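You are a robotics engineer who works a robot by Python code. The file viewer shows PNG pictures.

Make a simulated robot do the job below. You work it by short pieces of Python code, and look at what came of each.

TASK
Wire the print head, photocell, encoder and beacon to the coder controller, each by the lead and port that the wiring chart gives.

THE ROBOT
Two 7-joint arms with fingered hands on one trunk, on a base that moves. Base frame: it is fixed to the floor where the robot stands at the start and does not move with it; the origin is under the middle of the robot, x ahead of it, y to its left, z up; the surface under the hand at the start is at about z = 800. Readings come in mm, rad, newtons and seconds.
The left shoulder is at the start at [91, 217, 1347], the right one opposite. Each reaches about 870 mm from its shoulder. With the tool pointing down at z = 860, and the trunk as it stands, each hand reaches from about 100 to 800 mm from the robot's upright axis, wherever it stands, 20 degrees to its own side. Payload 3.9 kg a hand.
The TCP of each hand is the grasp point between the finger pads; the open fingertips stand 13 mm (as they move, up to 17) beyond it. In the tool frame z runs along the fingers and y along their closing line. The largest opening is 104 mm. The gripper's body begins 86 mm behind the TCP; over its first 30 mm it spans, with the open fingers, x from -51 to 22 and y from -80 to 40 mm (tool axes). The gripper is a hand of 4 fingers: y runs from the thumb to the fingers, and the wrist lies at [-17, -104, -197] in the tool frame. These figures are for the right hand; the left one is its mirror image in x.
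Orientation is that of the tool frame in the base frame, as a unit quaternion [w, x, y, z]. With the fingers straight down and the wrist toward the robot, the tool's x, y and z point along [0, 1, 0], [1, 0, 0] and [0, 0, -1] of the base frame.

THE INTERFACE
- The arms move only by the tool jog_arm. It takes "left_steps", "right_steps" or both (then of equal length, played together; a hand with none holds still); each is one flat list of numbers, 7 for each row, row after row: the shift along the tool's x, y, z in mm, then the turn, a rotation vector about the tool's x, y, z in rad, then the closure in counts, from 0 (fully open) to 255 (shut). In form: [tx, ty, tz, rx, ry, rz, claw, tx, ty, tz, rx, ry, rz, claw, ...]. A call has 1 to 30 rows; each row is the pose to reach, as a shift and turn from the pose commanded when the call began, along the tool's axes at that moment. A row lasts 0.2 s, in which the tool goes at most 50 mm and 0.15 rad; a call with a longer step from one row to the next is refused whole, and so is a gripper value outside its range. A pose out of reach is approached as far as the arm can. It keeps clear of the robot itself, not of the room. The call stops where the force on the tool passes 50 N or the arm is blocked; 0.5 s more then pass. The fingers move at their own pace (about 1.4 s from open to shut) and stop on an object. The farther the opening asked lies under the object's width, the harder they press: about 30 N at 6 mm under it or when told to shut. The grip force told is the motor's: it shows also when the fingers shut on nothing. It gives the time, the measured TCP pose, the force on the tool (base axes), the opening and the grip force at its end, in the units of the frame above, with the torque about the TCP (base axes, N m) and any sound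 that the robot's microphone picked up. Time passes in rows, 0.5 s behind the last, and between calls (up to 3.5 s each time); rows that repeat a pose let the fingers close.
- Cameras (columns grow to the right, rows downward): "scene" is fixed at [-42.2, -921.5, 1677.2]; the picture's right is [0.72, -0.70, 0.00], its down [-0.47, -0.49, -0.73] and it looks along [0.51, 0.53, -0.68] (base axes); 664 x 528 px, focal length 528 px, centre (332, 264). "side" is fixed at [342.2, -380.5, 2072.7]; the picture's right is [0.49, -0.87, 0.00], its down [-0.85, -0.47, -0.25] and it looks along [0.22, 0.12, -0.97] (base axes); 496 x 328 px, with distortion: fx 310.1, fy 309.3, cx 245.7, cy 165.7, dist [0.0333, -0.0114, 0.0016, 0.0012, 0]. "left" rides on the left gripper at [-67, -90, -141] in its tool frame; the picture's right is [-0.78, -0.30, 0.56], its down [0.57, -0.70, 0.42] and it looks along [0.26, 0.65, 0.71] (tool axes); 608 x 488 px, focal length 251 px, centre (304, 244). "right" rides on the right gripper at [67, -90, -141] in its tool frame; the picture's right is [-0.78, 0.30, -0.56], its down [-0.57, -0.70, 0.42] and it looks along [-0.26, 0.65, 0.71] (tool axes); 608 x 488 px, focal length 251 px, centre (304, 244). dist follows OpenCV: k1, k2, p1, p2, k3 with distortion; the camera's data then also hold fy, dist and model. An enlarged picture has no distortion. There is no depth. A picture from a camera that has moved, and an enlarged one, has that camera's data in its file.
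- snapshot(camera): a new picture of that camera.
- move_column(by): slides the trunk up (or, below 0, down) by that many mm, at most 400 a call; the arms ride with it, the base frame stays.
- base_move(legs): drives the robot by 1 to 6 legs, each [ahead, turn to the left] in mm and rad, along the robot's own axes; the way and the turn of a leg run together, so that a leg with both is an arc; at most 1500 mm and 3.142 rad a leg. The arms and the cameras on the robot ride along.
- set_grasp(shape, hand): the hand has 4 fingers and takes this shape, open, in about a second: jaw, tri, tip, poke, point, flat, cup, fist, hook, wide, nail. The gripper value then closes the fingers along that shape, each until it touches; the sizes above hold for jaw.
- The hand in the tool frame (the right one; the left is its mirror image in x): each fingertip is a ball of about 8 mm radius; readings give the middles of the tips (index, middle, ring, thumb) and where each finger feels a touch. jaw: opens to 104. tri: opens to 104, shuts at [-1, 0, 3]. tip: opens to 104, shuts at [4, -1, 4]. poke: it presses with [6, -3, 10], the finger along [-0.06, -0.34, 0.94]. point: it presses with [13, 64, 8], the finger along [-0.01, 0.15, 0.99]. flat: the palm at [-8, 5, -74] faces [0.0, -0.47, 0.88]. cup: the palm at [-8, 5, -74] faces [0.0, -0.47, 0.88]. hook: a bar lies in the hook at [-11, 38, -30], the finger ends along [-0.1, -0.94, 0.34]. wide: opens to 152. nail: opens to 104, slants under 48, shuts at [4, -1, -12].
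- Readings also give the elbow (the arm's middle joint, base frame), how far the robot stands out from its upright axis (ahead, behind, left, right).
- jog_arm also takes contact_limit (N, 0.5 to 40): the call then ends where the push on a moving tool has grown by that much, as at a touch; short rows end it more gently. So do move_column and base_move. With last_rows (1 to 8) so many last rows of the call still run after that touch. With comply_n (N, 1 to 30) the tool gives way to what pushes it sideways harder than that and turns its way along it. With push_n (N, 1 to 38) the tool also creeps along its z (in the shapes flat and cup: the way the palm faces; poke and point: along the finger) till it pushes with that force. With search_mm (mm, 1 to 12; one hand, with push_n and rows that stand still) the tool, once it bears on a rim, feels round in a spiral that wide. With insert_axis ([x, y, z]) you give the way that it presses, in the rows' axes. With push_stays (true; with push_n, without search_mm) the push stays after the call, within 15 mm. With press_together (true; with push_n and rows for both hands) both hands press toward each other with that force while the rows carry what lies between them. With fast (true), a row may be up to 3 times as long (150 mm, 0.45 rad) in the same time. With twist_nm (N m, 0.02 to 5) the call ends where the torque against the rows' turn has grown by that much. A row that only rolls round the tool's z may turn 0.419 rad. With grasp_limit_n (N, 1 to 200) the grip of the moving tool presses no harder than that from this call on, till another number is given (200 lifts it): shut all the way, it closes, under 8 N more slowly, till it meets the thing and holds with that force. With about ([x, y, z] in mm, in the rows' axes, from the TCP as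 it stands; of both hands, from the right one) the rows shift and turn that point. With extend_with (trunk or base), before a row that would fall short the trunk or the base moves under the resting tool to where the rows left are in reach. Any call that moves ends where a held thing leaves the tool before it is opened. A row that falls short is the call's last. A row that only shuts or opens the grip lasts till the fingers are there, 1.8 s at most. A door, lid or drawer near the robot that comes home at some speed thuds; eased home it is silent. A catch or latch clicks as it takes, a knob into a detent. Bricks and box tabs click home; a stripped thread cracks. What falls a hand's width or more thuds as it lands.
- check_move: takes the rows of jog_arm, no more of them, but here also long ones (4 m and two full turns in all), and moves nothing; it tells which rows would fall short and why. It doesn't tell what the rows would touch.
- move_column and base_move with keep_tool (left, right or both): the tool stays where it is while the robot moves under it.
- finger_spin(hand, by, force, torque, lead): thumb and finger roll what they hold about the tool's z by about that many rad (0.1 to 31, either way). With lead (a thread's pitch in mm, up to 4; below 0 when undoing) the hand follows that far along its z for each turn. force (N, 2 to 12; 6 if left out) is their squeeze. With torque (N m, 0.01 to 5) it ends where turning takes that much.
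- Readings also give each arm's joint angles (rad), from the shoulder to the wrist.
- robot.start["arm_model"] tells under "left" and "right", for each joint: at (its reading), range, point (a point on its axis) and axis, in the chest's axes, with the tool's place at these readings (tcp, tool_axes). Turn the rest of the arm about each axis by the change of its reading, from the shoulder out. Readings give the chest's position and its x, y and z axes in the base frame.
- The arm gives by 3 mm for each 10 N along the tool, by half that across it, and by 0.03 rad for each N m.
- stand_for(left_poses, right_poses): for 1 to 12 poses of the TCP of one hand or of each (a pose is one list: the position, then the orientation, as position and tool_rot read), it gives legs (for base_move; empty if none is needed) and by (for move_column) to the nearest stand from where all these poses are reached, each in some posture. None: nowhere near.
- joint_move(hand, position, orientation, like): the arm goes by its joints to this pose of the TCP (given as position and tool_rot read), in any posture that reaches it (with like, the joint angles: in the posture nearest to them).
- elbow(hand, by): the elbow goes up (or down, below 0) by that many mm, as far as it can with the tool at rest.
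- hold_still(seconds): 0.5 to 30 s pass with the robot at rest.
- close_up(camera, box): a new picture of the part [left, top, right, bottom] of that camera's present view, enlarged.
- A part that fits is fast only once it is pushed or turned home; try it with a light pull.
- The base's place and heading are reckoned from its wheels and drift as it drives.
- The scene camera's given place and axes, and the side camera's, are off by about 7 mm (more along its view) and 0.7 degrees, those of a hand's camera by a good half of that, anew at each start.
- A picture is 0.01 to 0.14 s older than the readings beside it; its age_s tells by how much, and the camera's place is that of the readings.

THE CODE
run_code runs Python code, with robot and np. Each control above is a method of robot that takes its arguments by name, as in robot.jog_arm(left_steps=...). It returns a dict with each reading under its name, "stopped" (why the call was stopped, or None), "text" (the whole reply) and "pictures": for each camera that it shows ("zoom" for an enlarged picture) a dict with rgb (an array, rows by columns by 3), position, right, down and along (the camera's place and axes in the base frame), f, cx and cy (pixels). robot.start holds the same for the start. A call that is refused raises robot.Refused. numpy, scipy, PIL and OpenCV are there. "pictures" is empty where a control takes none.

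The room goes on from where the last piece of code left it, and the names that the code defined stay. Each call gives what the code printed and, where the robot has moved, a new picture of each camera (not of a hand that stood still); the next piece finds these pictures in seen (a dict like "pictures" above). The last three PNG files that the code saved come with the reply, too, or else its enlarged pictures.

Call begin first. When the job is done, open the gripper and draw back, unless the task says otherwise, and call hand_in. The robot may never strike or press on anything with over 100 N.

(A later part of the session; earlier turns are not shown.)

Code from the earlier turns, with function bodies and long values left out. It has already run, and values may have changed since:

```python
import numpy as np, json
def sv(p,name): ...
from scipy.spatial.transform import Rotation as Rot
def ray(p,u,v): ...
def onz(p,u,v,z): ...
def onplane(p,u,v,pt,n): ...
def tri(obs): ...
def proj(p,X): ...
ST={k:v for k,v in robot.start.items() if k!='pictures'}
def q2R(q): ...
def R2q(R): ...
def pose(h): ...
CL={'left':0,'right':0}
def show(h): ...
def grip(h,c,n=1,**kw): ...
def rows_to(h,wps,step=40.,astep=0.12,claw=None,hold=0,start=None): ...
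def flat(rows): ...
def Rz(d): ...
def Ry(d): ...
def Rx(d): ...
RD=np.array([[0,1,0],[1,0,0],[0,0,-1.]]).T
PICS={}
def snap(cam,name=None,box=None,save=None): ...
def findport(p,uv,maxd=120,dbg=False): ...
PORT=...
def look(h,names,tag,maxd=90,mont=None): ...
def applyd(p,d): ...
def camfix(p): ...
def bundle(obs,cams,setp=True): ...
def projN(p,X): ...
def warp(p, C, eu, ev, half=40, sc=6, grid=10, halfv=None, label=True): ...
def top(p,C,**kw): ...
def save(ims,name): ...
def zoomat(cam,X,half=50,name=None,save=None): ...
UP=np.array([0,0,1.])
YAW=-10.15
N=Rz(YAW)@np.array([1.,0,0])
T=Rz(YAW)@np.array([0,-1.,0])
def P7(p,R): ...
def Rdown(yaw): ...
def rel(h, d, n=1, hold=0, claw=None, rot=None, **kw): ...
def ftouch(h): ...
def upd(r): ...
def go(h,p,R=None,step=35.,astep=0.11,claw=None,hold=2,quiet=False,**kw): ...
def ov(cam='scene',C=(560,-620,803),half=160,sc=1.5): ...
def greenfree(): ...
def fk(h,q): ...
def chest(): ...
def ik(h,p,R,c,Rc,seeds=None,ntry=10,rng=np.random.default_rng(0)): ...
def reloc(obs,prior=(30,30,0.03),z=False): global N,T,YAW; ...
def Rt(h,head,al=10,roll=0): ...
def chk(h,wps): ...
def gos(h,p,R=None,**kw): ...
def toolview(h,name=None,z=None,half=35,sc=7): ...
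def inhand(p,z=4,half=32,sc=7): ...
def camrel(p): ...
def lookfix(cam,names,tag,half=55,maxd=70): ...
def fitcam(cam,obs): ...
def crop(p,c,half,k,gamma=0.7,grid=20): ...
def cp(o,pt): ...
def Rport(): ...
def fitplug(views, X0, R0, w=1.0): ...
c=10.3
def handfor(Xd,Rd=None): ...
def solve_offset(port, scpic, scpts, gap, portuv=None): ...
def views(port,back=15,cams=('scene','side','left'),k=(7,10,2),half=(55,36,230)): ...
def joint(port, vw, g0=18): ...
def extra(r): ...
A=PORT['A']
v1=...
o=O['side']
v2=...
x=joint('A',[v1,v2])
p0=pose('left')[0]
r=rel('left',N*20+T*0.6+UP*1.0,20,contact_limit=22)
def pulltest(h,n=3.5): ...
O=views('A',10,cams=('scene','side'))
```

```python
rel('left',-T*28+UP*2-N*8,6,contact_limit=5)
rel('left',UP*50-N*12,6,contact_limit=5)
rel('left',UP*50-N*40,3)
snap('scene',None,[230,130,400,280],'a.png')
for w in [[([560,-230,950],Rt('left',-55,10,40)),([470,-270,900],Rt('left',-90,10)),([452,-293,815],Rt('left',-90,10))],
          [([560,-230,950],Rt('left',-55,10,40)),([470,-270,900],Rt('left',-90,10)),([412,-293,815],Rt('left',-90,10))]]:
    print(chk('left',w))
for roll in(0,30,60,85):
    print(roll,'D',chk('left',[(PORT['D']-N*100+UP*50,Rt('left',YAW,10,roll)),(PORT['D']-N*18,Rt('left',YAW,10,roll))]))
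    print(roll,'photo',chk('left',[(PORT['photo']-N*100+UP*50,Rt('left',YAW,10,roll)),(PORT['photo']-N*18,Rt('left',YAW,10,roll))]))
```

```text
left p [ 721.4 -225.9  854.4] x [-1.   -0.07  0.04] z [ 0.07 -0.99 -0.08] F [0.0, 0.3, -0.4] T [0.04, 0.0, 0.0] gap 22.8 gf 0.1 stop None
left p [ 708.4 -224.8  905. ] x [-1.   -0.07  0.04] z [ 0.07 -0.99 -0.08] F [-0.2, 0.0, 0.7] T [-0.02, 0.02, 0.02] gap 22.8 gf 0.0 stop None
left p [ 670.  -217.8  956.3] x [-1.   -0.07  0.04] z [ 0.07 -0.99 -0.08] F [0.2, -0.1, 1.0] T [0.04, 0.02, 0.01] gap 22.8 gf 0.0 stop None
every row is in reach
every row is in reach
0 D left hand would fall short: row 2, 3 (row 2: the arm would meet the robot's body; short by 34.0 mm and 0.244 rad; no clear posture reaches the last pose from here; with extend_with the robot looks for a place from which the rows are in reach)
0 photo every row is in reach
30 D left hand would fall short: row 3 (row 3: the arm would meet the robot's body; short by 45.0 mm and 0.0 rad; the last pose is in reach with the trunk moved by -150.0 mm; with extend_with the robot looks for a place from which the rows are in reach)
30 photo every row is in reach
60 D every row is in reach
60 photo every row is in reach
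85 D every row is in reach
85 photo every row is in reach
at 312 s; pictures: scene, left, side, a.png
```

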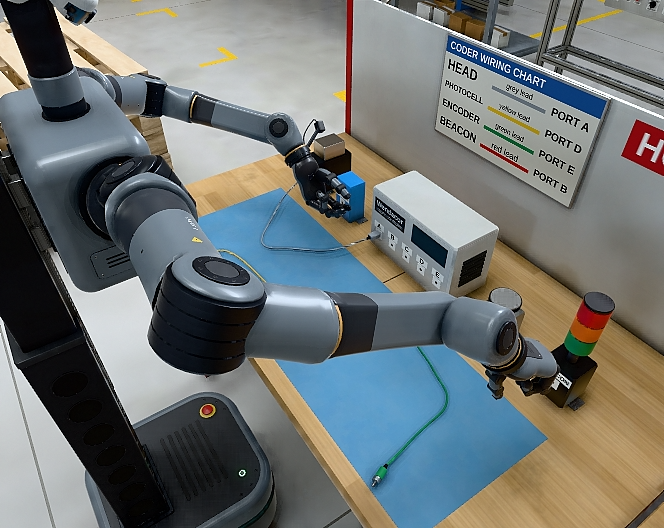

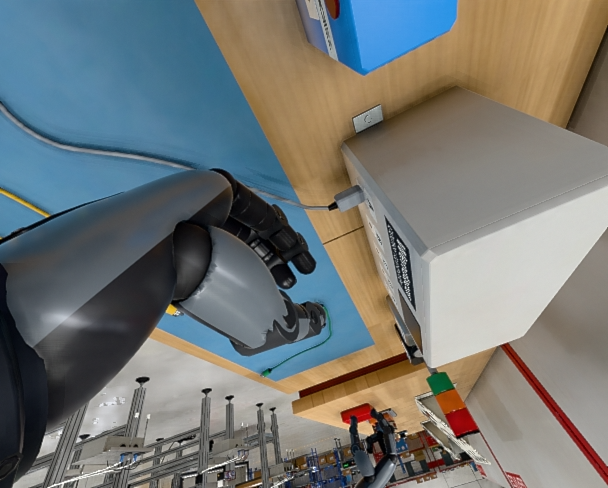

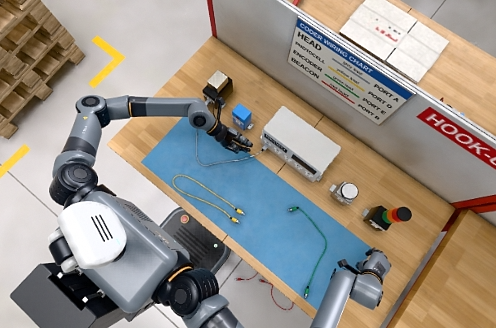

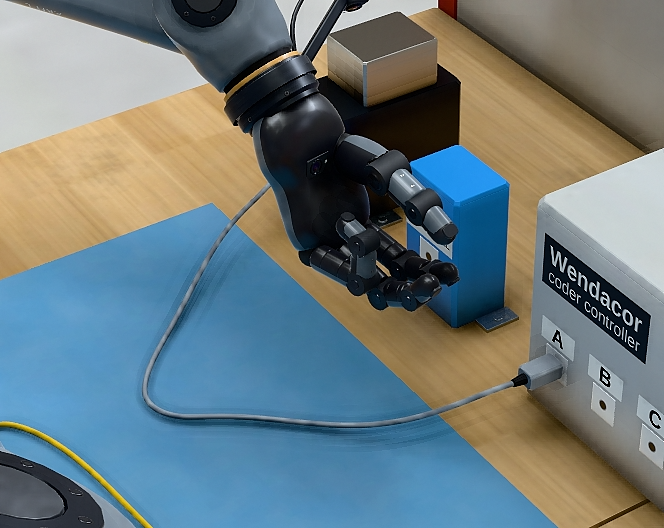

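```python
sc=snap('scene');print('controller top',onplane(camfix(sc),374,191,A,N)-A,onplane(camfix(sc),455.5,252,A,N)-A)
Pq=np.array([560,-60,960.]);v=Pq-camfix(sc)['position'];v/=np.linalg.norm(v)
hd=np.degrees(np.arctan2(v[1],v[0]))-90; el=np.degrees(np.arcsin(-v[2]));print(hd,el)
gos('left',[600,-120,980],Rt('left',-35,5,40),hold=0)
print(chk('left',[(Pq,Rt('left',hd,0,-el))]))
gos('left',Pq,Rt('left',hd,0,-el),claw=228,hold=4)
p,R=pose('left');print(ST['left_fingertips'])
a=zoomat('scene',p-R[:,2]*60,70)
save([warp(a,p-R[:,2]*60,-R[:,0],-R[:,2],half=70,halfv=90,sc=5,grid=10)],'a.png')
```

```text
controller top [  4.8   27.26 110.94] [ -42.34 -240.35  116.52]
-35.03281461544296 34.3531156698641
left p [ 600.8 -119.2  978.7] x [-0.85  0.52 -0.07] z [-0.29 -0.57 -0.77] F [0.2, 0.1, -0.4] T [-0.03, 0.0, -0.01] gap 22.8 gf 0.1 stop None
every row is in reach
left p [559.3 -60.6 959.7] x [-0.82  0.58  0.  ] z [ 0.32  0.46 -0.83] F [-0.1, 0.5, 0.3] T [-0.01, -0.04, -0.01] gap 12.5 gf 0.1 stop None
[[-8.3, 12.9, 4.3], [11.2, 13.7, 3.2], [30.0, -7.3, -53.7], [0.4, -14.1, 2.4]]
at 318 s; pictures: scene, left, side, a.png
```

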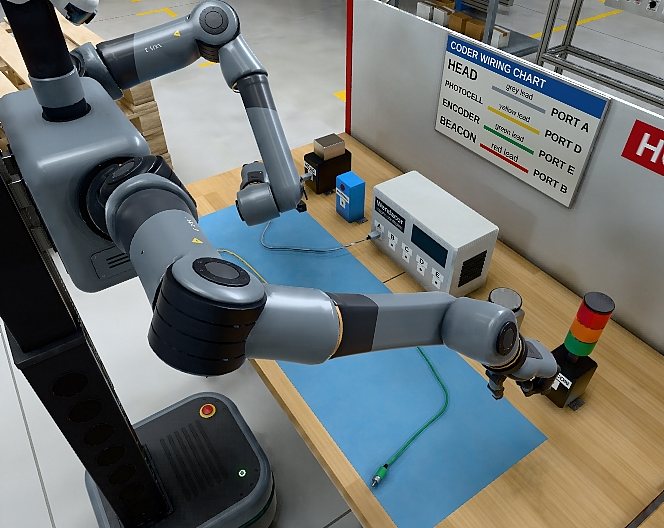

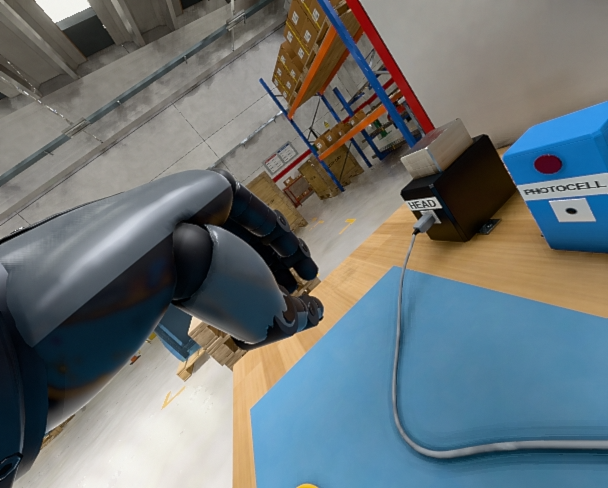

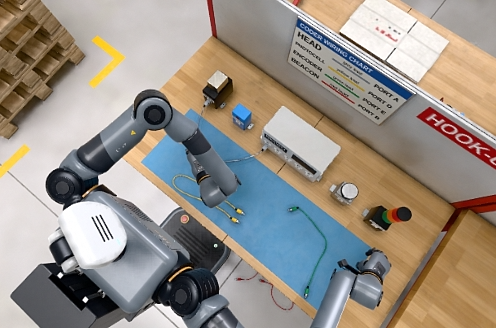

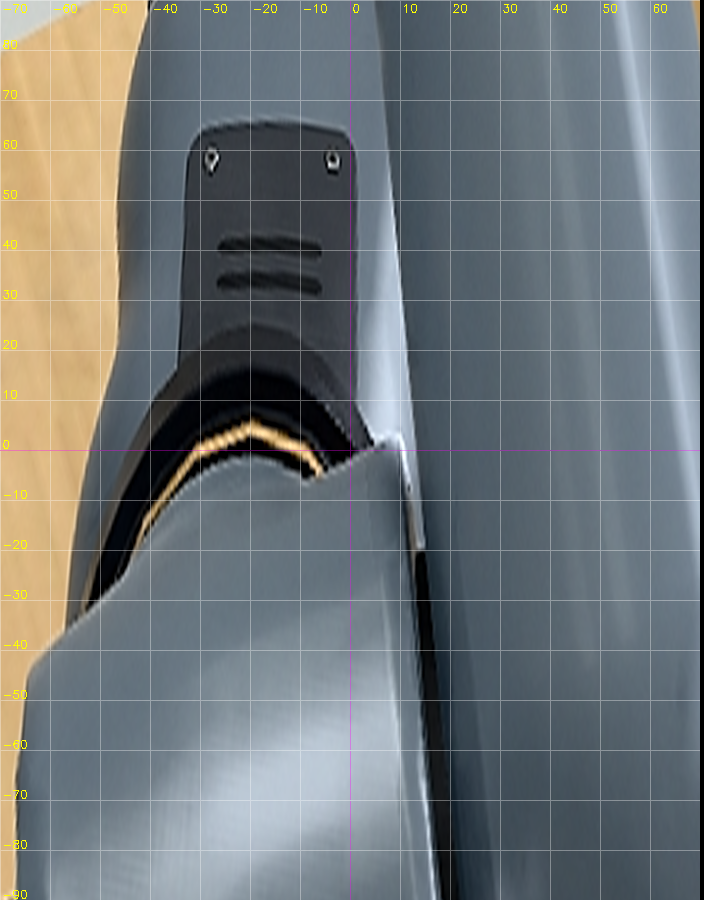

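```python
gos('left',Pq,Rt('left',hd,0,90-el),hold=4)
p,R=pose('left');print(R[:,1]@v)
a=zoomat('scene',p-R[:,2]*60,70)
save([warp(a,p-R[:,2]*60,-R[:,0],-R[:,2],half=80,halfv=100,sc=4.5,grid=10)],'a.png')
```

```text
left p [560.3 -58.  960.1] x [-0.81  0.58 -0.  ] z [-0.48 -0.67 -0.57] F [-0.1, -0.9, 0.3] T [0.0, 0.0, 0.01] gap 12.5 gf 0.0 stop None
0.9327379917145077
at 321 s; pictures: scene, left, side, a.png
```

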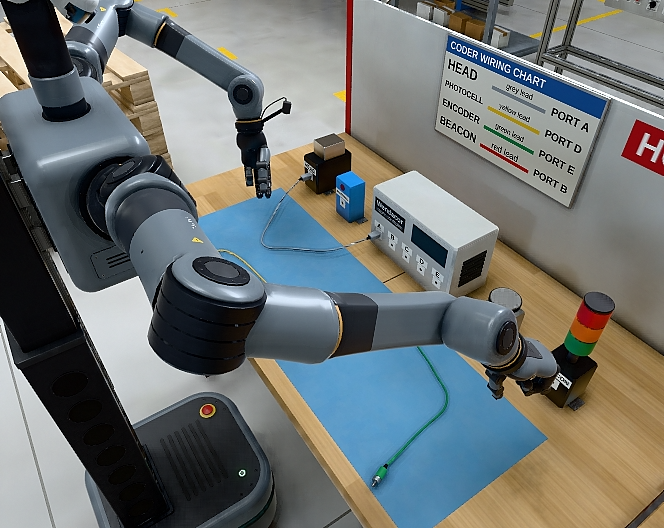

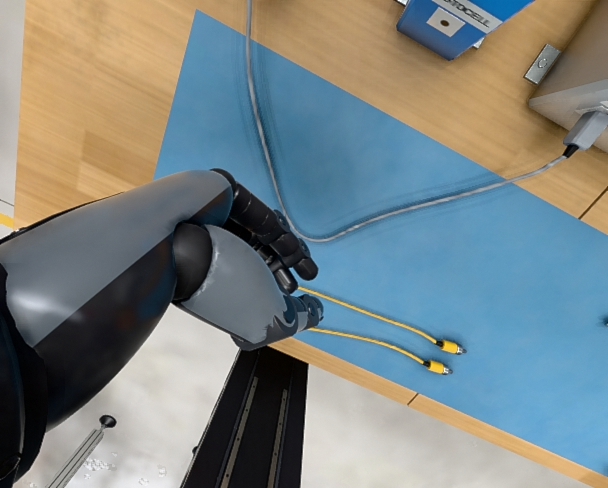

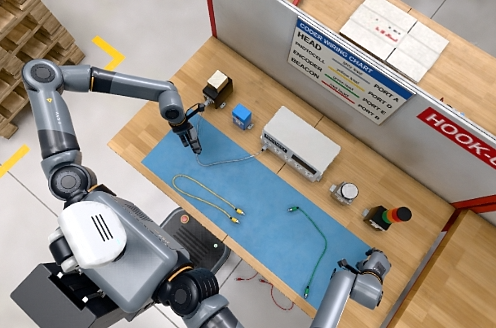

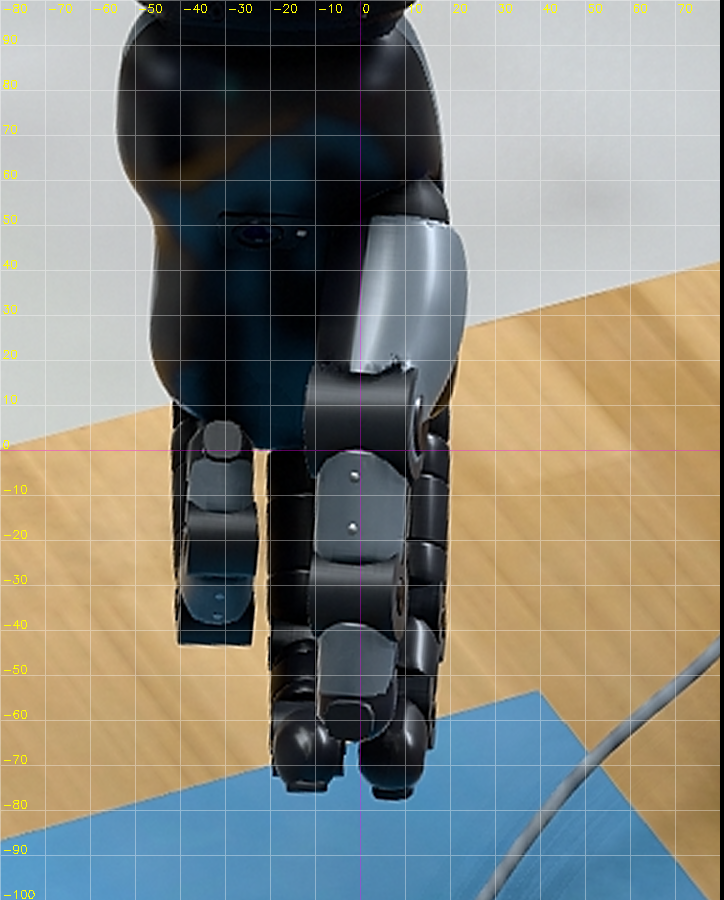

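```python
def dirv(hd): return Rz(hd)@np.array([1.,0,0])
def plugview(h,C,hd,z=808.2,half=36,sc=8,name='b.png',zh=60):
    C=np.array([C[0],C[1],z]);a=zoomat(h,C,zh,'pv')
    im=warp(a,C,dirv(hd),dirv(hd+90),half=half,sc=sc,grid=5,halfv=26)
    save([im],name);return a
grip('left',185)
gos('left',[500,-200,940],Rt('left',-70,7,20),hold=0)
gos('left',[475,-262,885],Rt('left',-90,7),hold=4)
print(ST['left_elbow'])
plugview('left',[451,-292],-90);
```

```text
left p [ 499.6 -200.8  940.4] x [-0.39  0.92 -0.12] z [-0.28 -0.24 -0.93] F [0.0, -0.2, -0.3] T [0.02, -0.02, -0.02] gap 29.8 gf 0.2 stop None
left p [ 475.5 -262.9  885.4] x [ 0.    0.99 -0.12] z [ 0.01 -0.12 -0.99] F [-0.3, -0.4, 0.3] T [0.04, -0.01, -0.01] gap 29.8 gf 0.0 stop None
[510.9, -35.0, 1326.4]
at 326 s; pictures: scene, left, side, b.png
```

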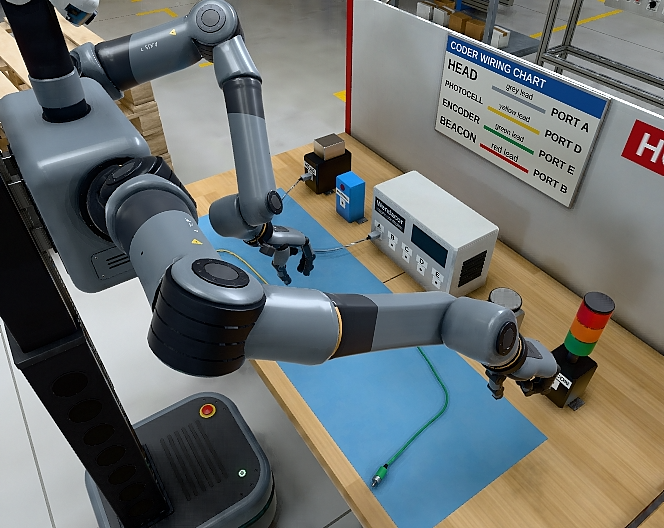

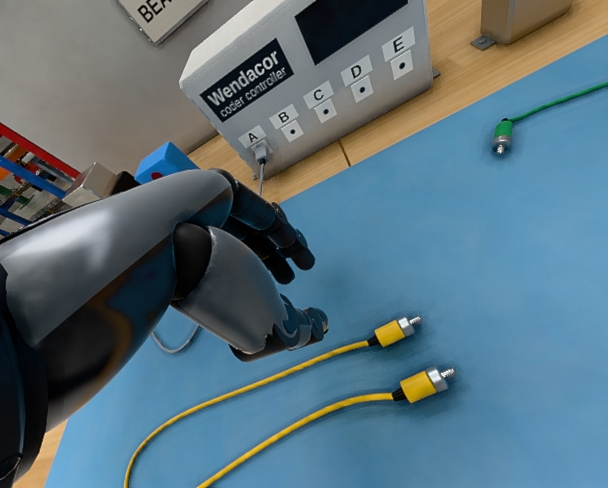

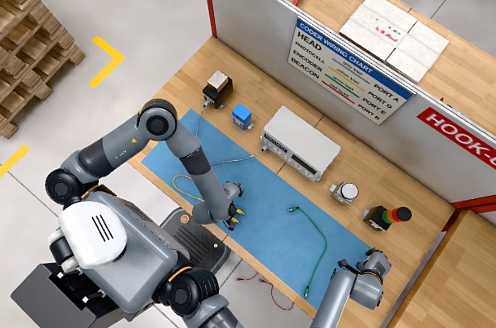

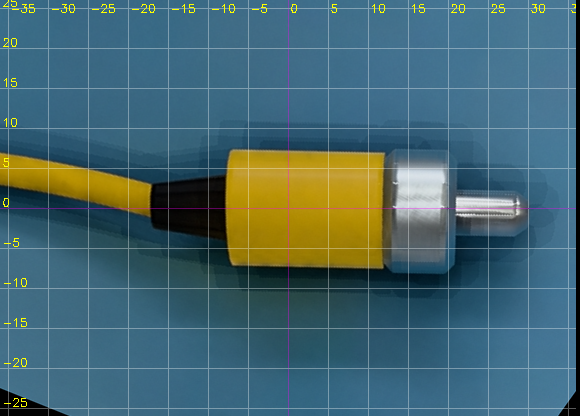

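```python
def pick(h,G,hd,al=7,op=188,lift=40,dl=(0,0)):
    G=np.array([G[0],G[1],0.]);Rg=Rt(h,hd,al)
    if CL[h]!=op: grip(h,op)
    gos(h,G+[0,0,838],Rg,hold=3,step=20)
    e=G-pose(h)[0]; rel(h,[e[0]*0.6,e[1]*0.6,-14],3)
    rel(h,[0,0,-16],16,contact_limit=2.0)
    print('   xy error',(pose(h)[0]-G)[:2])
    if pose(h)[0][2]>819: raise RuntimeError('high touch')
    rel(h,[0,0,0.4],1)
    r=grip(h,255,2); show(h); print('   ',r[h+'_fingertips'],ftouch(h))
    rel(h,[dl[0],dl[1],lift],8,hold=2); print('   ',ST[h+'_fingertips'])
    p,R=pose(h);return zoomat(h,p+R@np.array([-14 if h=='left' else 14,0,7]),45,'inh','a.png')
pick('left',[450.7,-293.2],-91,dl=(10,-10));
```

```text
left p [ 450.5 -294.9  837.5] x [ 0.01  0.99 -0.12] z [-0.01 -0.12 -0.99] F [0.6, 0.4, -0.4] T [0.02, 0.0, -0.05] gap 26.8 gf 0.1 stop None
left p [ 451.8 -293.8  824.2] x [ 0.01  0.99 -0.12] z [-0.01 -0.12 -0.99] F [0.0, 0.5, 0.0] T [0.05, -0.02, 0.0] gap 26.8 gf 0.0 stop None
left p [ 451.5 -292.9  813.9] x [ 0.01  0.99 -0.12] z [-0.   -0.12 -0.99] F [0.9, 0.3, 1.5] T [0.01, -0.03, 0.03] gap 26.5 gf 0.0 stop stopped in row 12 (left hand): the force on the tool changed by as much as was asked; the commanded pose now lies on the row's line, as far along as the tool got
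    left_touch: [-, [15.9, 18.0, 12.0], -, -]
   xy error [0.8 0.3]
left p [ 451.3 -292.9  814.2] x [ 0.01  0.99 -0.12] z [-0.   -0.12 -0.99] F [0.1, 0.7, 0.8] T [0.07, -0.03, 0.0] gap 26.3 gf 0.2 stop None
    left_touch: [-, [16.1, 19.6, 12.8], -, -]
left p [ 451.3 -292.9  814.3] x [ 0.01  0.99 -0.12] z [-0.01 -0.12 -0.99] F [0.1, -0.7, 1.2] T [0.01, 0.02, 0.0] gap 5.8 gf 19.1 stop None
    [[-7.6, 11.8, 4.2], [11.5, 10.6, 3.6], [29.9, -6.2, -57.9], [0.7, -9.9, 2.4]] [[-7.0, 6.9, 5.6], [8.2, 6.1, 5.0], None, [-0.5, -5.0, 5.7]]
left p [ 461.3 -303.5  855.5] x [ 0.01  0.99 -0.12] z [-0.01 -0.12 -0.99] F [-1.0, 0.0, 0.1] T [0.01, 0.0, 0.01] gap 3.3 gf 4.4 stop None
    left_mean force: [-0.16, -0.18, -0.34]
    left_touch: [[-7.0, 7.1, 6.3], [8.3, 6.5, 5.5], -, [0.5, -4.6, 6.1]]
    [[-7.6, 11.8, 4.2], [11.0, 9.9, 4.9], [29.9, -6.0, -57.9], [0.5, -11.0, 2.9]]
at 337 s; pictures: scene, left, side, a.png
```

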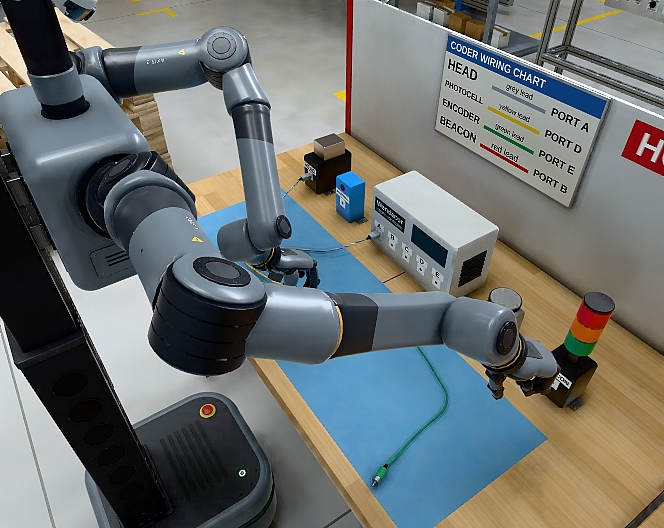

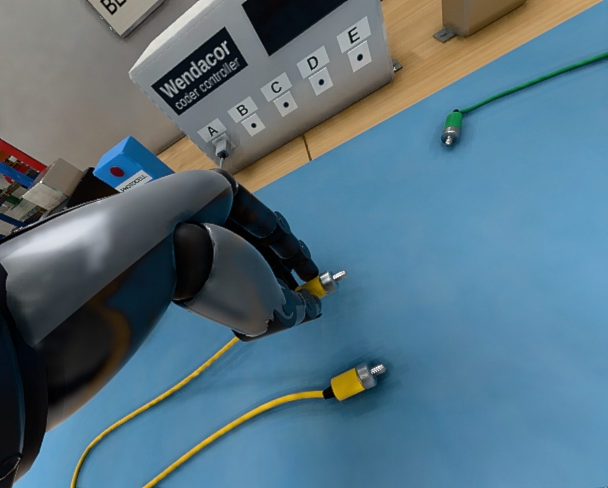

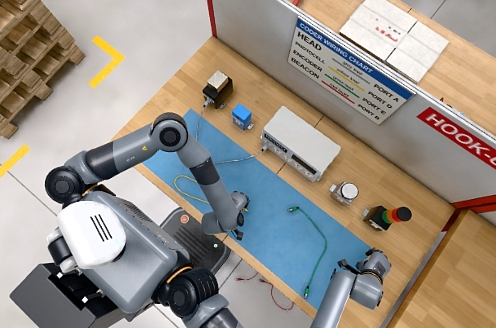

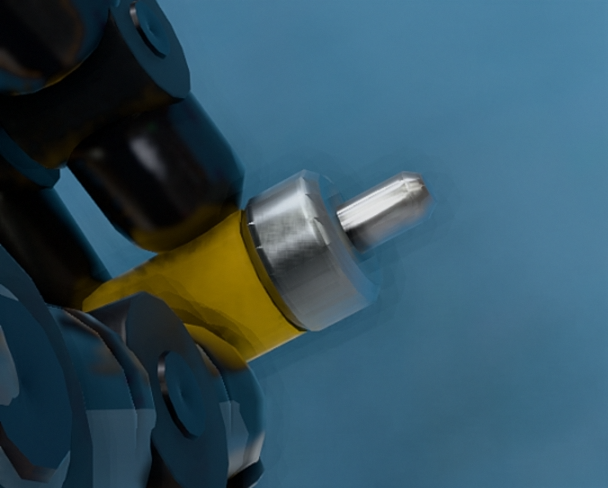

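```python
rel('left',[0,0,-33],5)
rel('left',[0,0,-12],12,contact_limit=2.0)
grip('left',192,2)
rel('left',[0,0,22],3,hold=2)
p,R=pose('left'); plugview('left',p[:2],-91);
```

```text
left p [ 460.7 -303.6  821.5] x [ 0.01  0.99 -0.12] z [-0.01 -0.12 -0.99] F [-0.3, 0.5, -0.4] T [-0.03, 0.01, -0.01] gap 3.3 gf 5.6 stop None
    left_touch: [[-6.7, 6.6, 5.8], [7.8, 5.7, 6.4], -, [1.1, -5.0, 5.7]]
left p [ 461.  -303.6  816.4] x [ 0.01  0.99 -0.12] z [-0.01 -0.12 -0.99] F [-1.0, 0.9, 0.8] T [0.02, 0.01, 0.01] gap 3.2 gf 4.9 stop stopped in row 8 (left hand): the force on the tool changed by as much as was asked; the commanded pose now lies on the row's line, as far along as the tool got
    left_touch: [[-7.0, 5.7, 5.2], [8.2, 6.0, 6.5], -, [-1.4, -5.4, 5.3]]
left p [ 460.8 -303.3  837.9] x [ 0.01  0.99 -0.12] z [-0.   -0.12 -0.99] F [-0.4, -0.3, -0.5] T [0.0, -0.03, -0.05] gap 26.0 gf 0.0 stop None
    left_mean force: [-0.09, 0.05, 0.12]
at 343 s; pictures: scene, left, side, b.png
```

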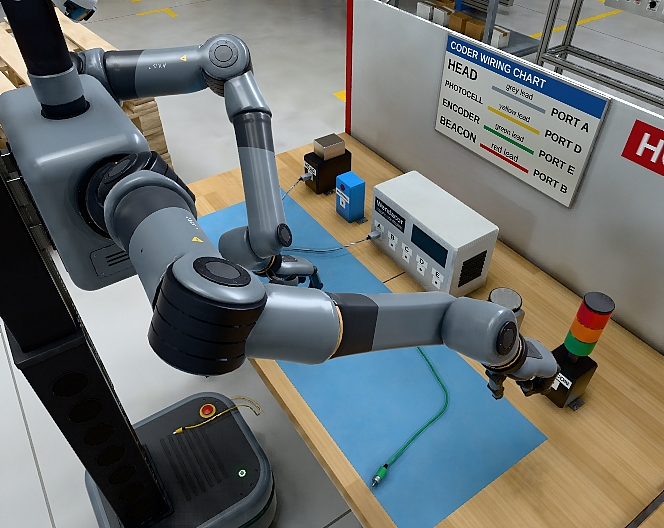

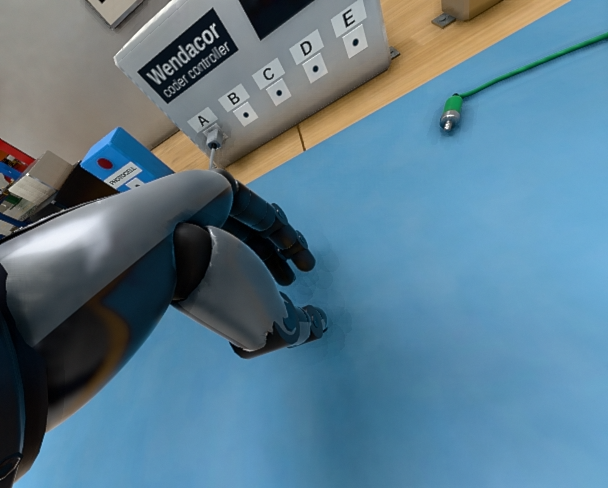

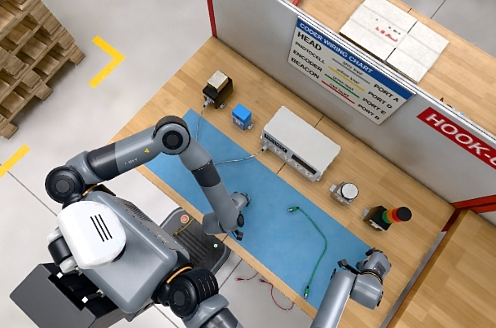

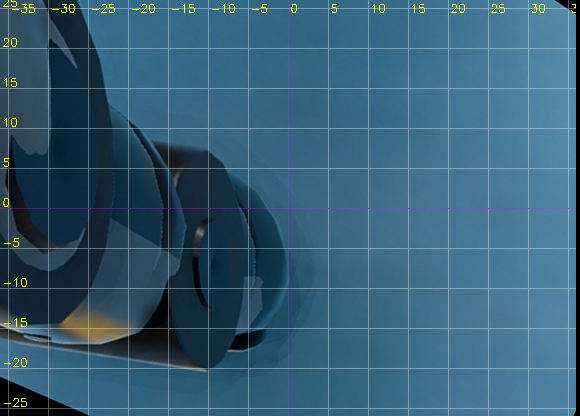

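```python
print(extra(ST))
snap('scene',None,[130,360,300,500],'a.png')
r=upd(robot.hold_still(seconds=2));print(extra(r))
snap('scene',None,[130,360,300,500],'b.png')
snap('side',None,[140,170,290,290],'c.png');
```

```text
['time_s: 342.6']
['time_s: 348.8']
at 349 s; pictures: scene, side, a.png, b.png, c.png
```

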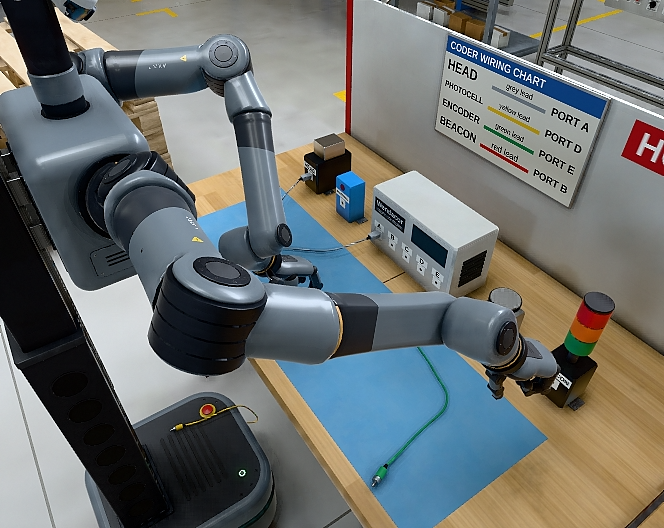

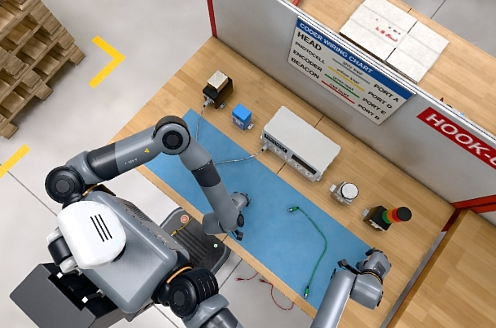

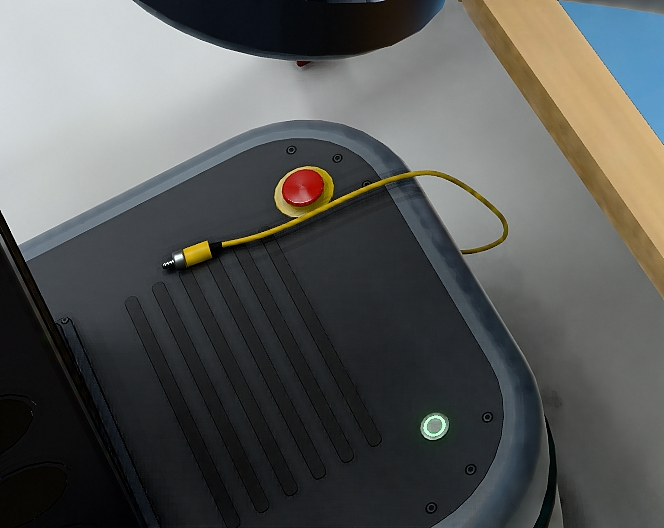

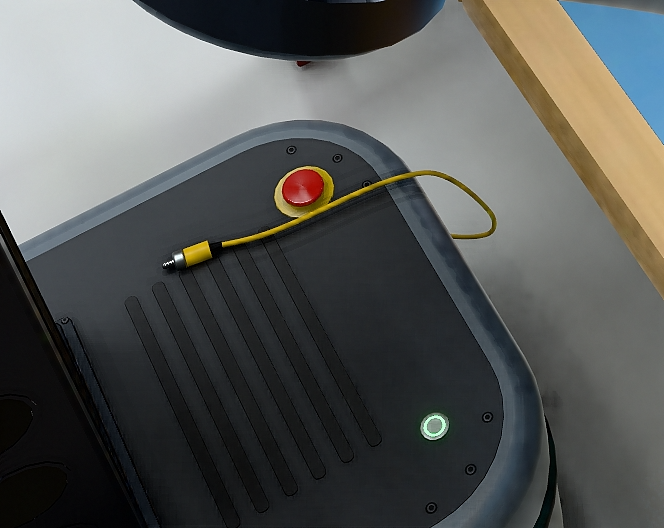

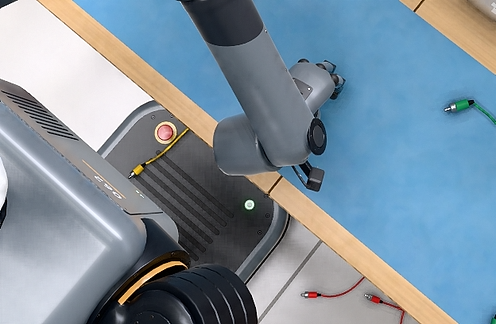

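```python
rel('left',[0,0,120],4)
gos('left',[560,50,1000],Rdown(0),hold=0)
for w in[([380,420,1000],Rdown(120)),([330,450,1000],Rdown(140)),([300,480,1000],Rdown(150))]:
    print(chk('left',[([500,350,1000],Rdown(50)),w]))
gos('left',[500,350,1000],Rdown(50),hold=0)
gos('left',[330,450,1000],Rdown(135))
snap('left',save='a.png');
```

```text
left p [ 460.9 -302.7  957.9] x [ 0.01  0.99 -0.12] z [-0.01 -0.12 -0.99] F [0.2, 0.3, -0.4] T [0.01, -0.04, 0.02] gap 26.0 gf 0.2 stop None
Traceback (most recent call last):
  File "code76", line 3, in <module>
    gos('left',[560,50,1000],Rdown(0),hold=0)
    ~~~^^^^^^^^^^^^^^^^^^^^^^^^^^^^^^^^^^^^^^
  File "code36", line 6, in gos
    if not t.startswith('every'): raise RuntimeError(t)
                                  ^^^^^^^^^^^^^^^^^^^^^
RuntimeError: left hand would fall short: row 1 (row 1: joint 3, 4 at its end (1 is at the shoulder); short by 47.0 mm and 0.017 rad; another posture of the arm reaches the last pose; with extend_with the robot looks for a place from which the rows are in reach)
at 353 s; pictures: scene, left, side
```

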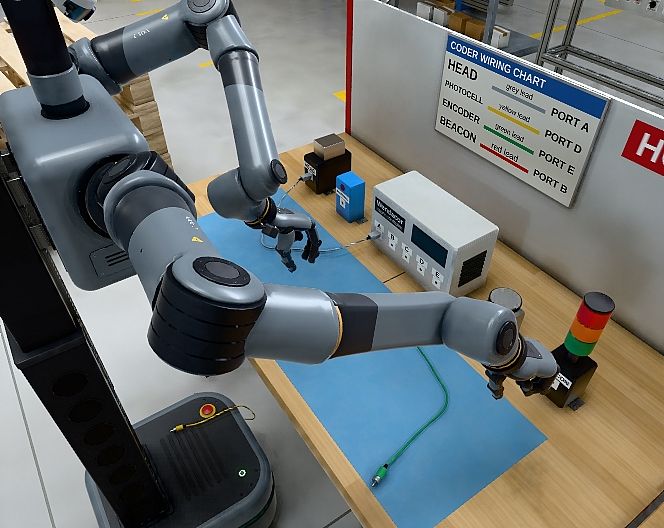

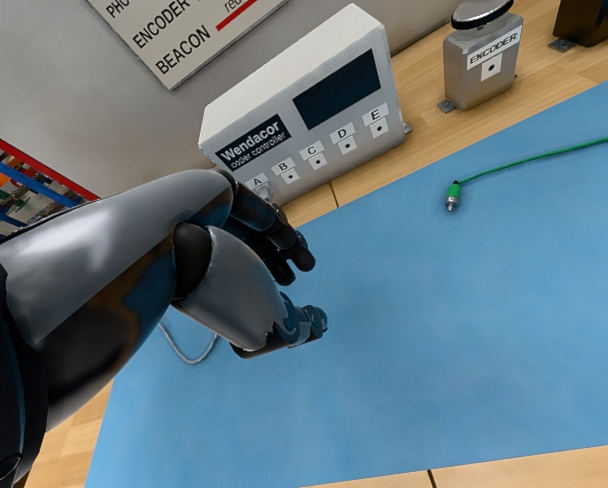

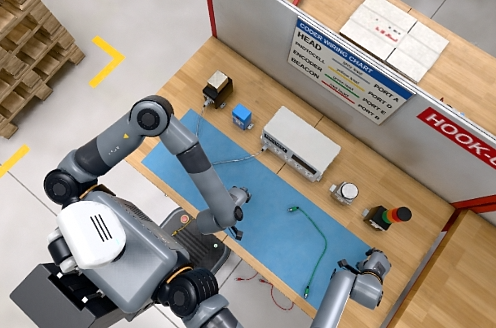

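```python
def path(h,wps,**kw):
    t=chk(h,wps)
    if not t.startswith('every'): raise RuntimeError(t)
    for i,(p,R) in enumerate(wps):
        r=go(h,p,R,hold=3 if i==len(wps)-1 else 0,quiet=i<len(wps)-1,**kw)
        if r['stopped']: raise RuntimeError(r['stopped'])
    return r
path('left',[([640,-150,980],Rdown(0)),([660,150,990],Rdown(20)),([530,420,1000],Rdown(70)),([300,500,1000],Rdown(140))])
snap('left',save='a.png');
```

```text
Traceback (most recent call last):
  File "code77", line 9, in <module>
    path('left',[([640,-150,980],Rdown(0)),([660,150,990],Rdown(20)),([530,420,1000],Rdown(70)),([300,500,1000],Rdown(140))])
    ~~~~^^^^^^^^^^^^^^^^^^^^^^^^^^^^^^^^^^^^^^^^^^^^^^^^^^^^^^^^^^^^^^^^^^^^^^^^^^^^^^^^^^^^^^^^^^^^^^^^^^^^^^^^^^^^^^^^^^^^^
  File "code77", line 4, in path
    if not t.startswith('every'): raise RuntimeError(t)
                                  ^^^^^^^^^^^^^^^^^^^^^
RuntimeError: left hand would fall short: row 5, 6 (row 5: joint 2 at its end (1 is at the shoulder); short by 40.0 mm and 0.192 rad; another posture of the arm reaches the last pose; with extend_with the robot looks for a place from which the rows are in reach)
at 353 s; pictures: scene, side
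```

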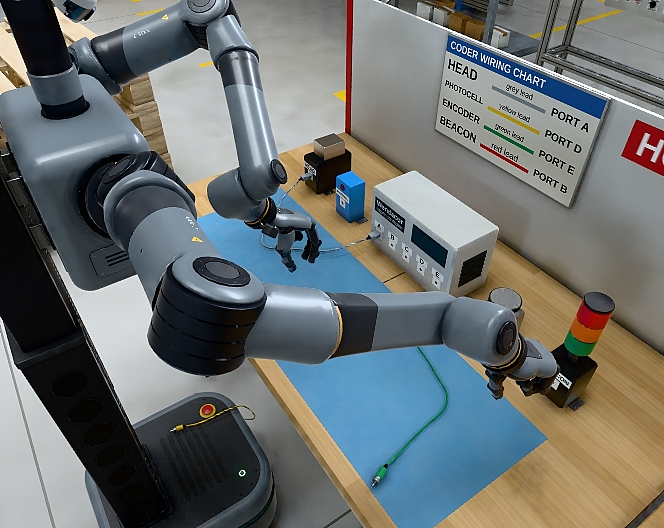

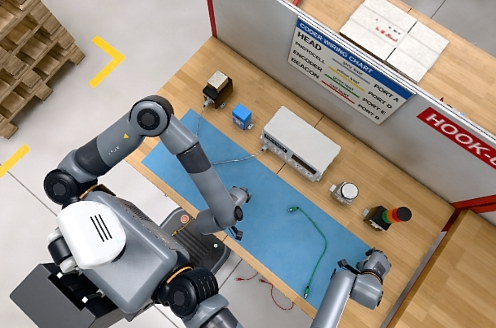

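```python
path('left',[([640,-150,980],Rdown(0)),([660,150,990],Rdown(20))])
r=upd(robot.elbow(hand='left',by=-250)); print(r['left_elbow'],r['left_joint angles'])
for w in[([480,520,1000],Rz(90)@RD),([330,620,1000],Rz(130)@RD),([250,620,1000],Rz(150)@RD)]:
    print(chk('left',[([600,380,1000],Rdown(55)),w]))
```

```text
left p [659.9 149.4 992.9] x [-0.34  0.94 -0.  ] z [-0. -0. -1.] F [-0.2, 0.4, 0.6] T [0.0, 0.0, -0.01] gap 26.0 gf 0.0 stop None
[329.4, 388.2, 1202.4] [0.024, 1.485, -0.009, 2.176, -2.229, 1.368, -1.957]
every row is in reach
every row is in reach
every row is in reach
at 361 s; pictures: scene, left, side
```

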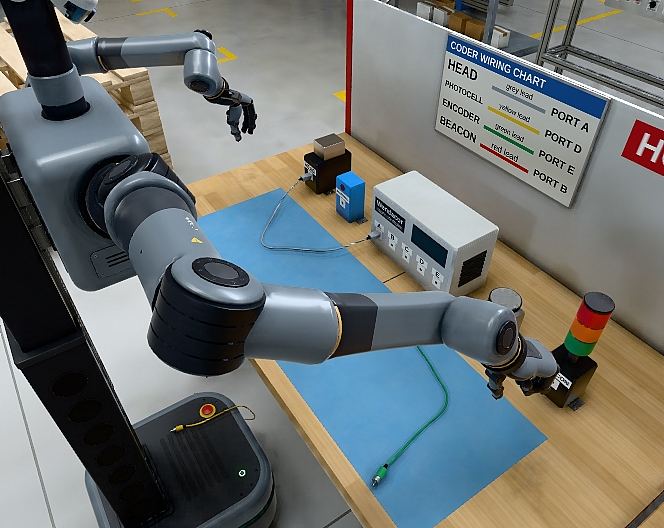

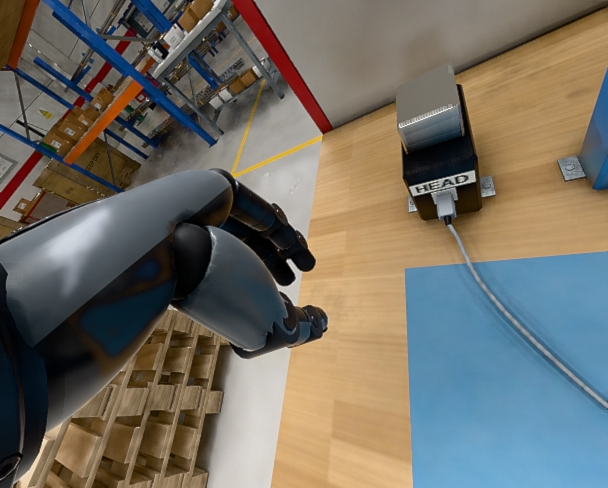

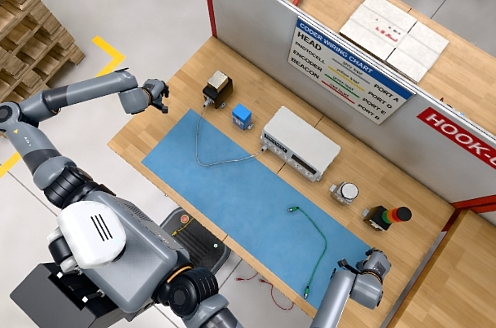

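```python
CAMT={'left':np.array([-67,-90,-141.]),'right':np.array([67,-90,-141.])}
CAMR={'left':np.array([[-0.78,-0.30,0.56],[0.57,-0.70,0.42],[0.26,0.65,0.71]]).T,'right':np.array([[-0.78,0.30,-0.56],[-0.57,-0.70,0.42],[-0.26,0.65,0.71]]).T}
def lookcands(h,campos,target,px=None,Rref=None):
    px=px or ((430,200) if h=='left' else (178,200))
    d=CAMR[h]@np.array([(px[0]-304)/250.6,(px[1]-244)/250.6,1]);d/=np.linalg.norm(d)
    w=np.array(target,float)-campos;w/=np.linalg.norm(w)
    Rref=pose(h)[1] if Rref is None else Rref
    v=Rref@d;ax=np.cross(v,w);R0=Rot.from_rotvec(ax/np.linalg.norm(ax)*np.arccos(np.clip(v@w,-1,1))).as_matrix()@Rref
    out=[]
    for a in[0,20,-20,40,-40,60,-60,90,-90,120,-120]:
        R=Rot.from_rotvec(w*np.radians(a)).as_matrix()@R0; out.append((a,np.array(campos)-R@CAMT[h],R))
    return out
mid=([560,450,1020],Rdown(50))
for a,p,R in lookcands('left',np.array([380,560,1150.]),[-500,0,0],Rref=Rdown(50)):
    print(a,p,R[:,2],chk('left',[mid,(p,R)])[:110])
```

```text
0 [ 226.46  576.37 1057.11] [-0.85 -0.49 -0.21] left hand would fall short: row 3 (row 3: joint 1, 7 at its end (1 is at the shoulder); short by 136.0 mm and 
20 [ 246.21  593.01 1033.9 ] [-0.92 -0.31 -0.24] left hand would fall short: row 2, 3 (row 2: joint 1, 7 at its end (1 is at the shoulder); short by 16.0 mm an
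-20 [ 214.99  551.24 1078.13] [-0.72 -0.65 -0.22] left hand would fall short: row 3 (row 3: joint 7 at its end (1 is at the shoulder); short by 54.0 mm and 0.20
40 [ 271.84  599.15 1011.3 ] [-0.94 -0.12 -0.32] left hand would fall short: row 2, 3 (row 2: joint 1, 7 at its end (1 is at the shoulder); short by 47.0 mm an
-40 [ 213.17  520.63 1094.42] [-0.57 -0.77 -0.28] left hand would fall short: row 3 (row 3: joint 1, 6 at its end (1 is at the shoulder); short by 148.0 mm and 
60 [300.26 594.04 992.03] [-0.9   0.05 -0.43] left hand would fall short: row 2, 3, 4 (row 2: joint 1, 7 at its end (1 is at the shoulder); short by 11.0 mm
-60 [ 221.23  488.26 1104.03] [-0.4  -0.83 -0.38] left hand would fall short: row 3, 4 (row 3: joint 1, 6 at its end (1 is at the shoulder); short by 46.0 mm an
90 [340.66 567.   974.29] [-0.75  0.22 -0.63] left hand would fall short: row 2, 3, 4 (row 2: joint 1, 7 at its end (1 is at the shoulder); short by 24.0 mm
-90 [ 249.39  444.85 1103.61] [-0.17 -0.8  -0.57] left hand would fall short: row 4 (row 4: joint 2 at its end (1 is at the shoulder); short by 88.0 mm and 0.54
120 [368.82 523.59 973.88] [-0.52  0.25 -0.82] left hand would fall short: row 2, 3, 4 (row 2: joint 1, 7 at its end (1 is at the shoulder); short by 28.0 mm
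-120 [ 289.79  417.81 1085.87] [-0.02 -0.63 -0.77] every row is in reach
at 361 s; pictures: scene, side
```

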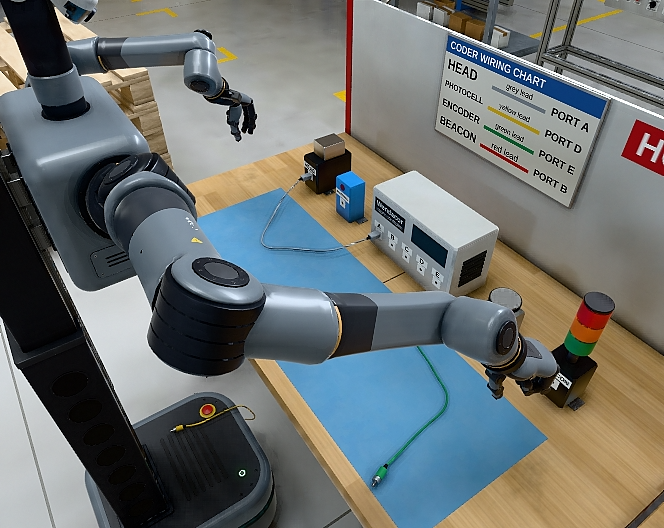

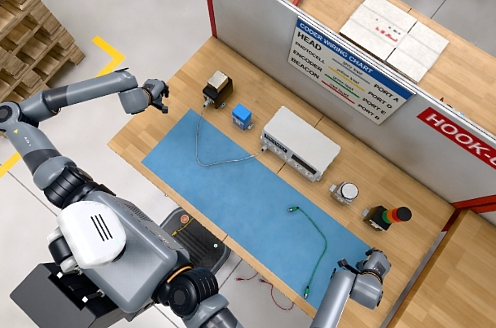

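```python
a,p,R=lookcands('left',np.array([380,560,1150.]),[-500,0,0],Rref=Rdown(50))[-1]
path('left',[mid,(p,R)]); print(ST['left_elbow'])
l=snap('left');save([top(l,[-300,0,0],half=900,halfv=800,sc=0.5,grid=200)],'a.png')
```

```text
left p [ 432.8  438.2 1051.7] x [-0.91 -0.27  0.31] z [-0.23 -0.29 -0.93] F [1.1, 0.5, 0.3] T [0.01, 0.04, -0.02] gap 26.0 gf 0.1 stop None
SHORT 148.4 1.262 chest axes: [[0.9839, -0.1785, 0.0001], [0.1785, 0.9839, 0.0], [-0.0001, 0.0, 1.0]]
[156.9, 393.5, 1256.1]
at 366 s; pictures: scene, left, side, a.png
```

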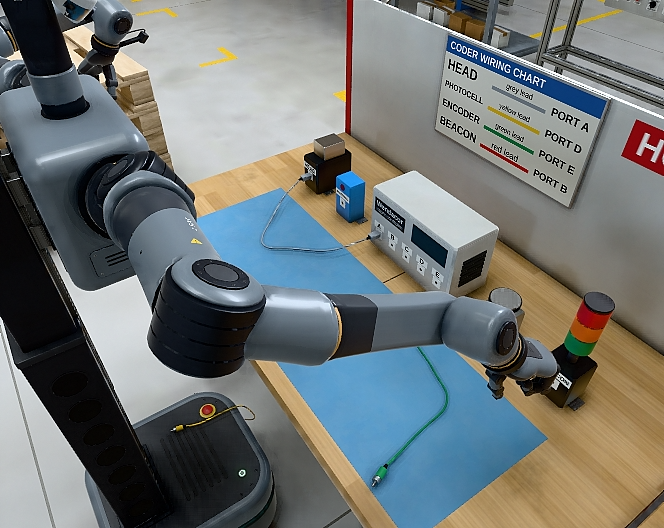

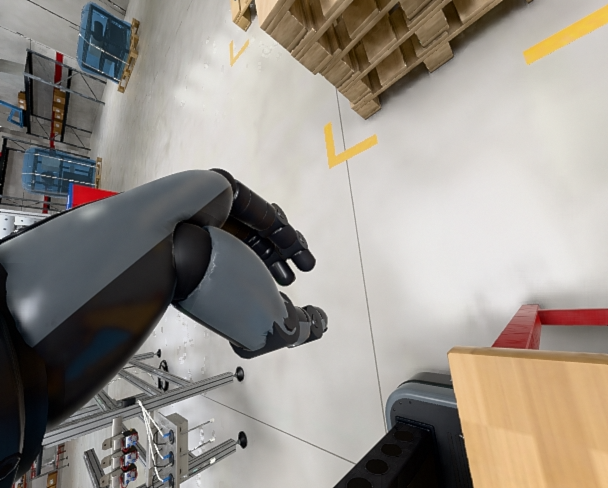

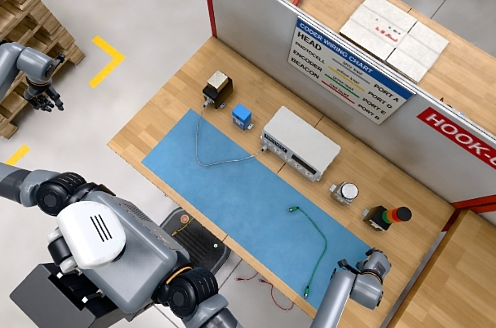

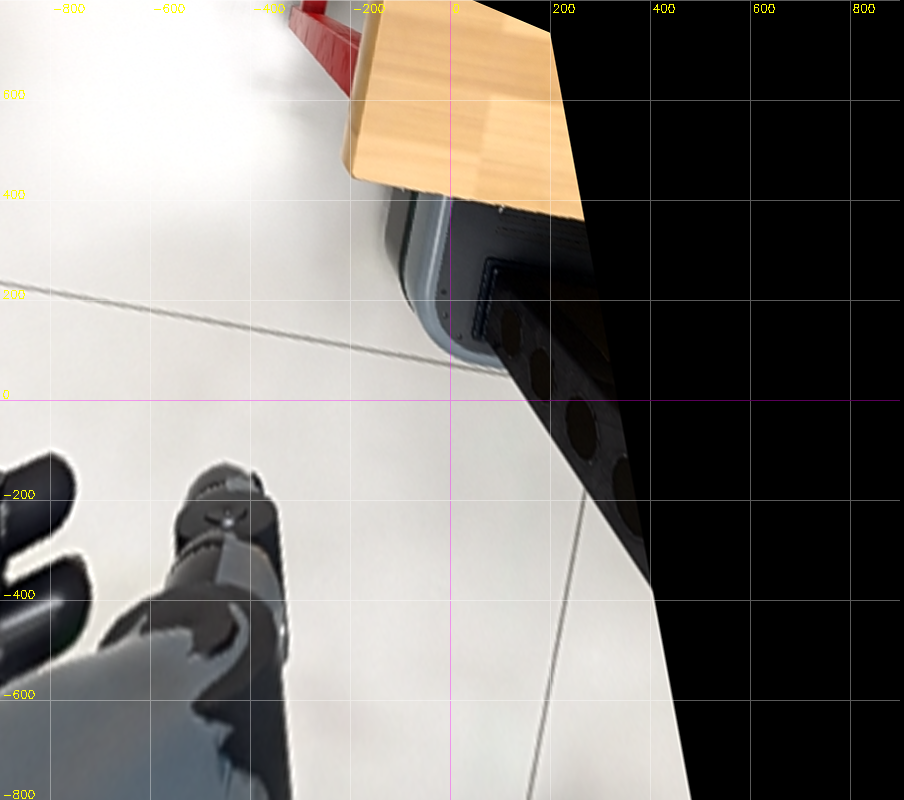

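```python
def chk(h,wps,fine=True):
    n=sum(1 for _ in rows_to(h,wps,step=35,astep=0.11))
    k=max(1,n/(29-len(wps)))
    rows=rows_to(h,wps,step=35*k,astep=0.11*k)
    return robot.check_move(**{h+'_steps':flat(rows[:30])})['text'].split('\n')[0]
path('left',[mid,([600,330,980],Rdown(20))])
r=upd(robot.base_move(legs=[[-200,0]])); print(r['stopped'],r['robot x, y, heading'],extra(r))
snap('scene',None,[60,330,310,528],'a.png')
snap('side',None,[120,150,330,300],'b.png');
```

```text
left p [599.3 328.6 976.8] x [-0.34  0.94  0.  ] z [ 0.01  0.   -1.  ] F [0.4, -0.3, 0.5] T [0.0, -0.03, 0.0] gap 26.0 gf 0.1 stop None
None [-57.2, -61.9, -0.186] ['time_s: 371.8']
at 372 s; pictures: scene, right, left, side, a.png, b.png
```

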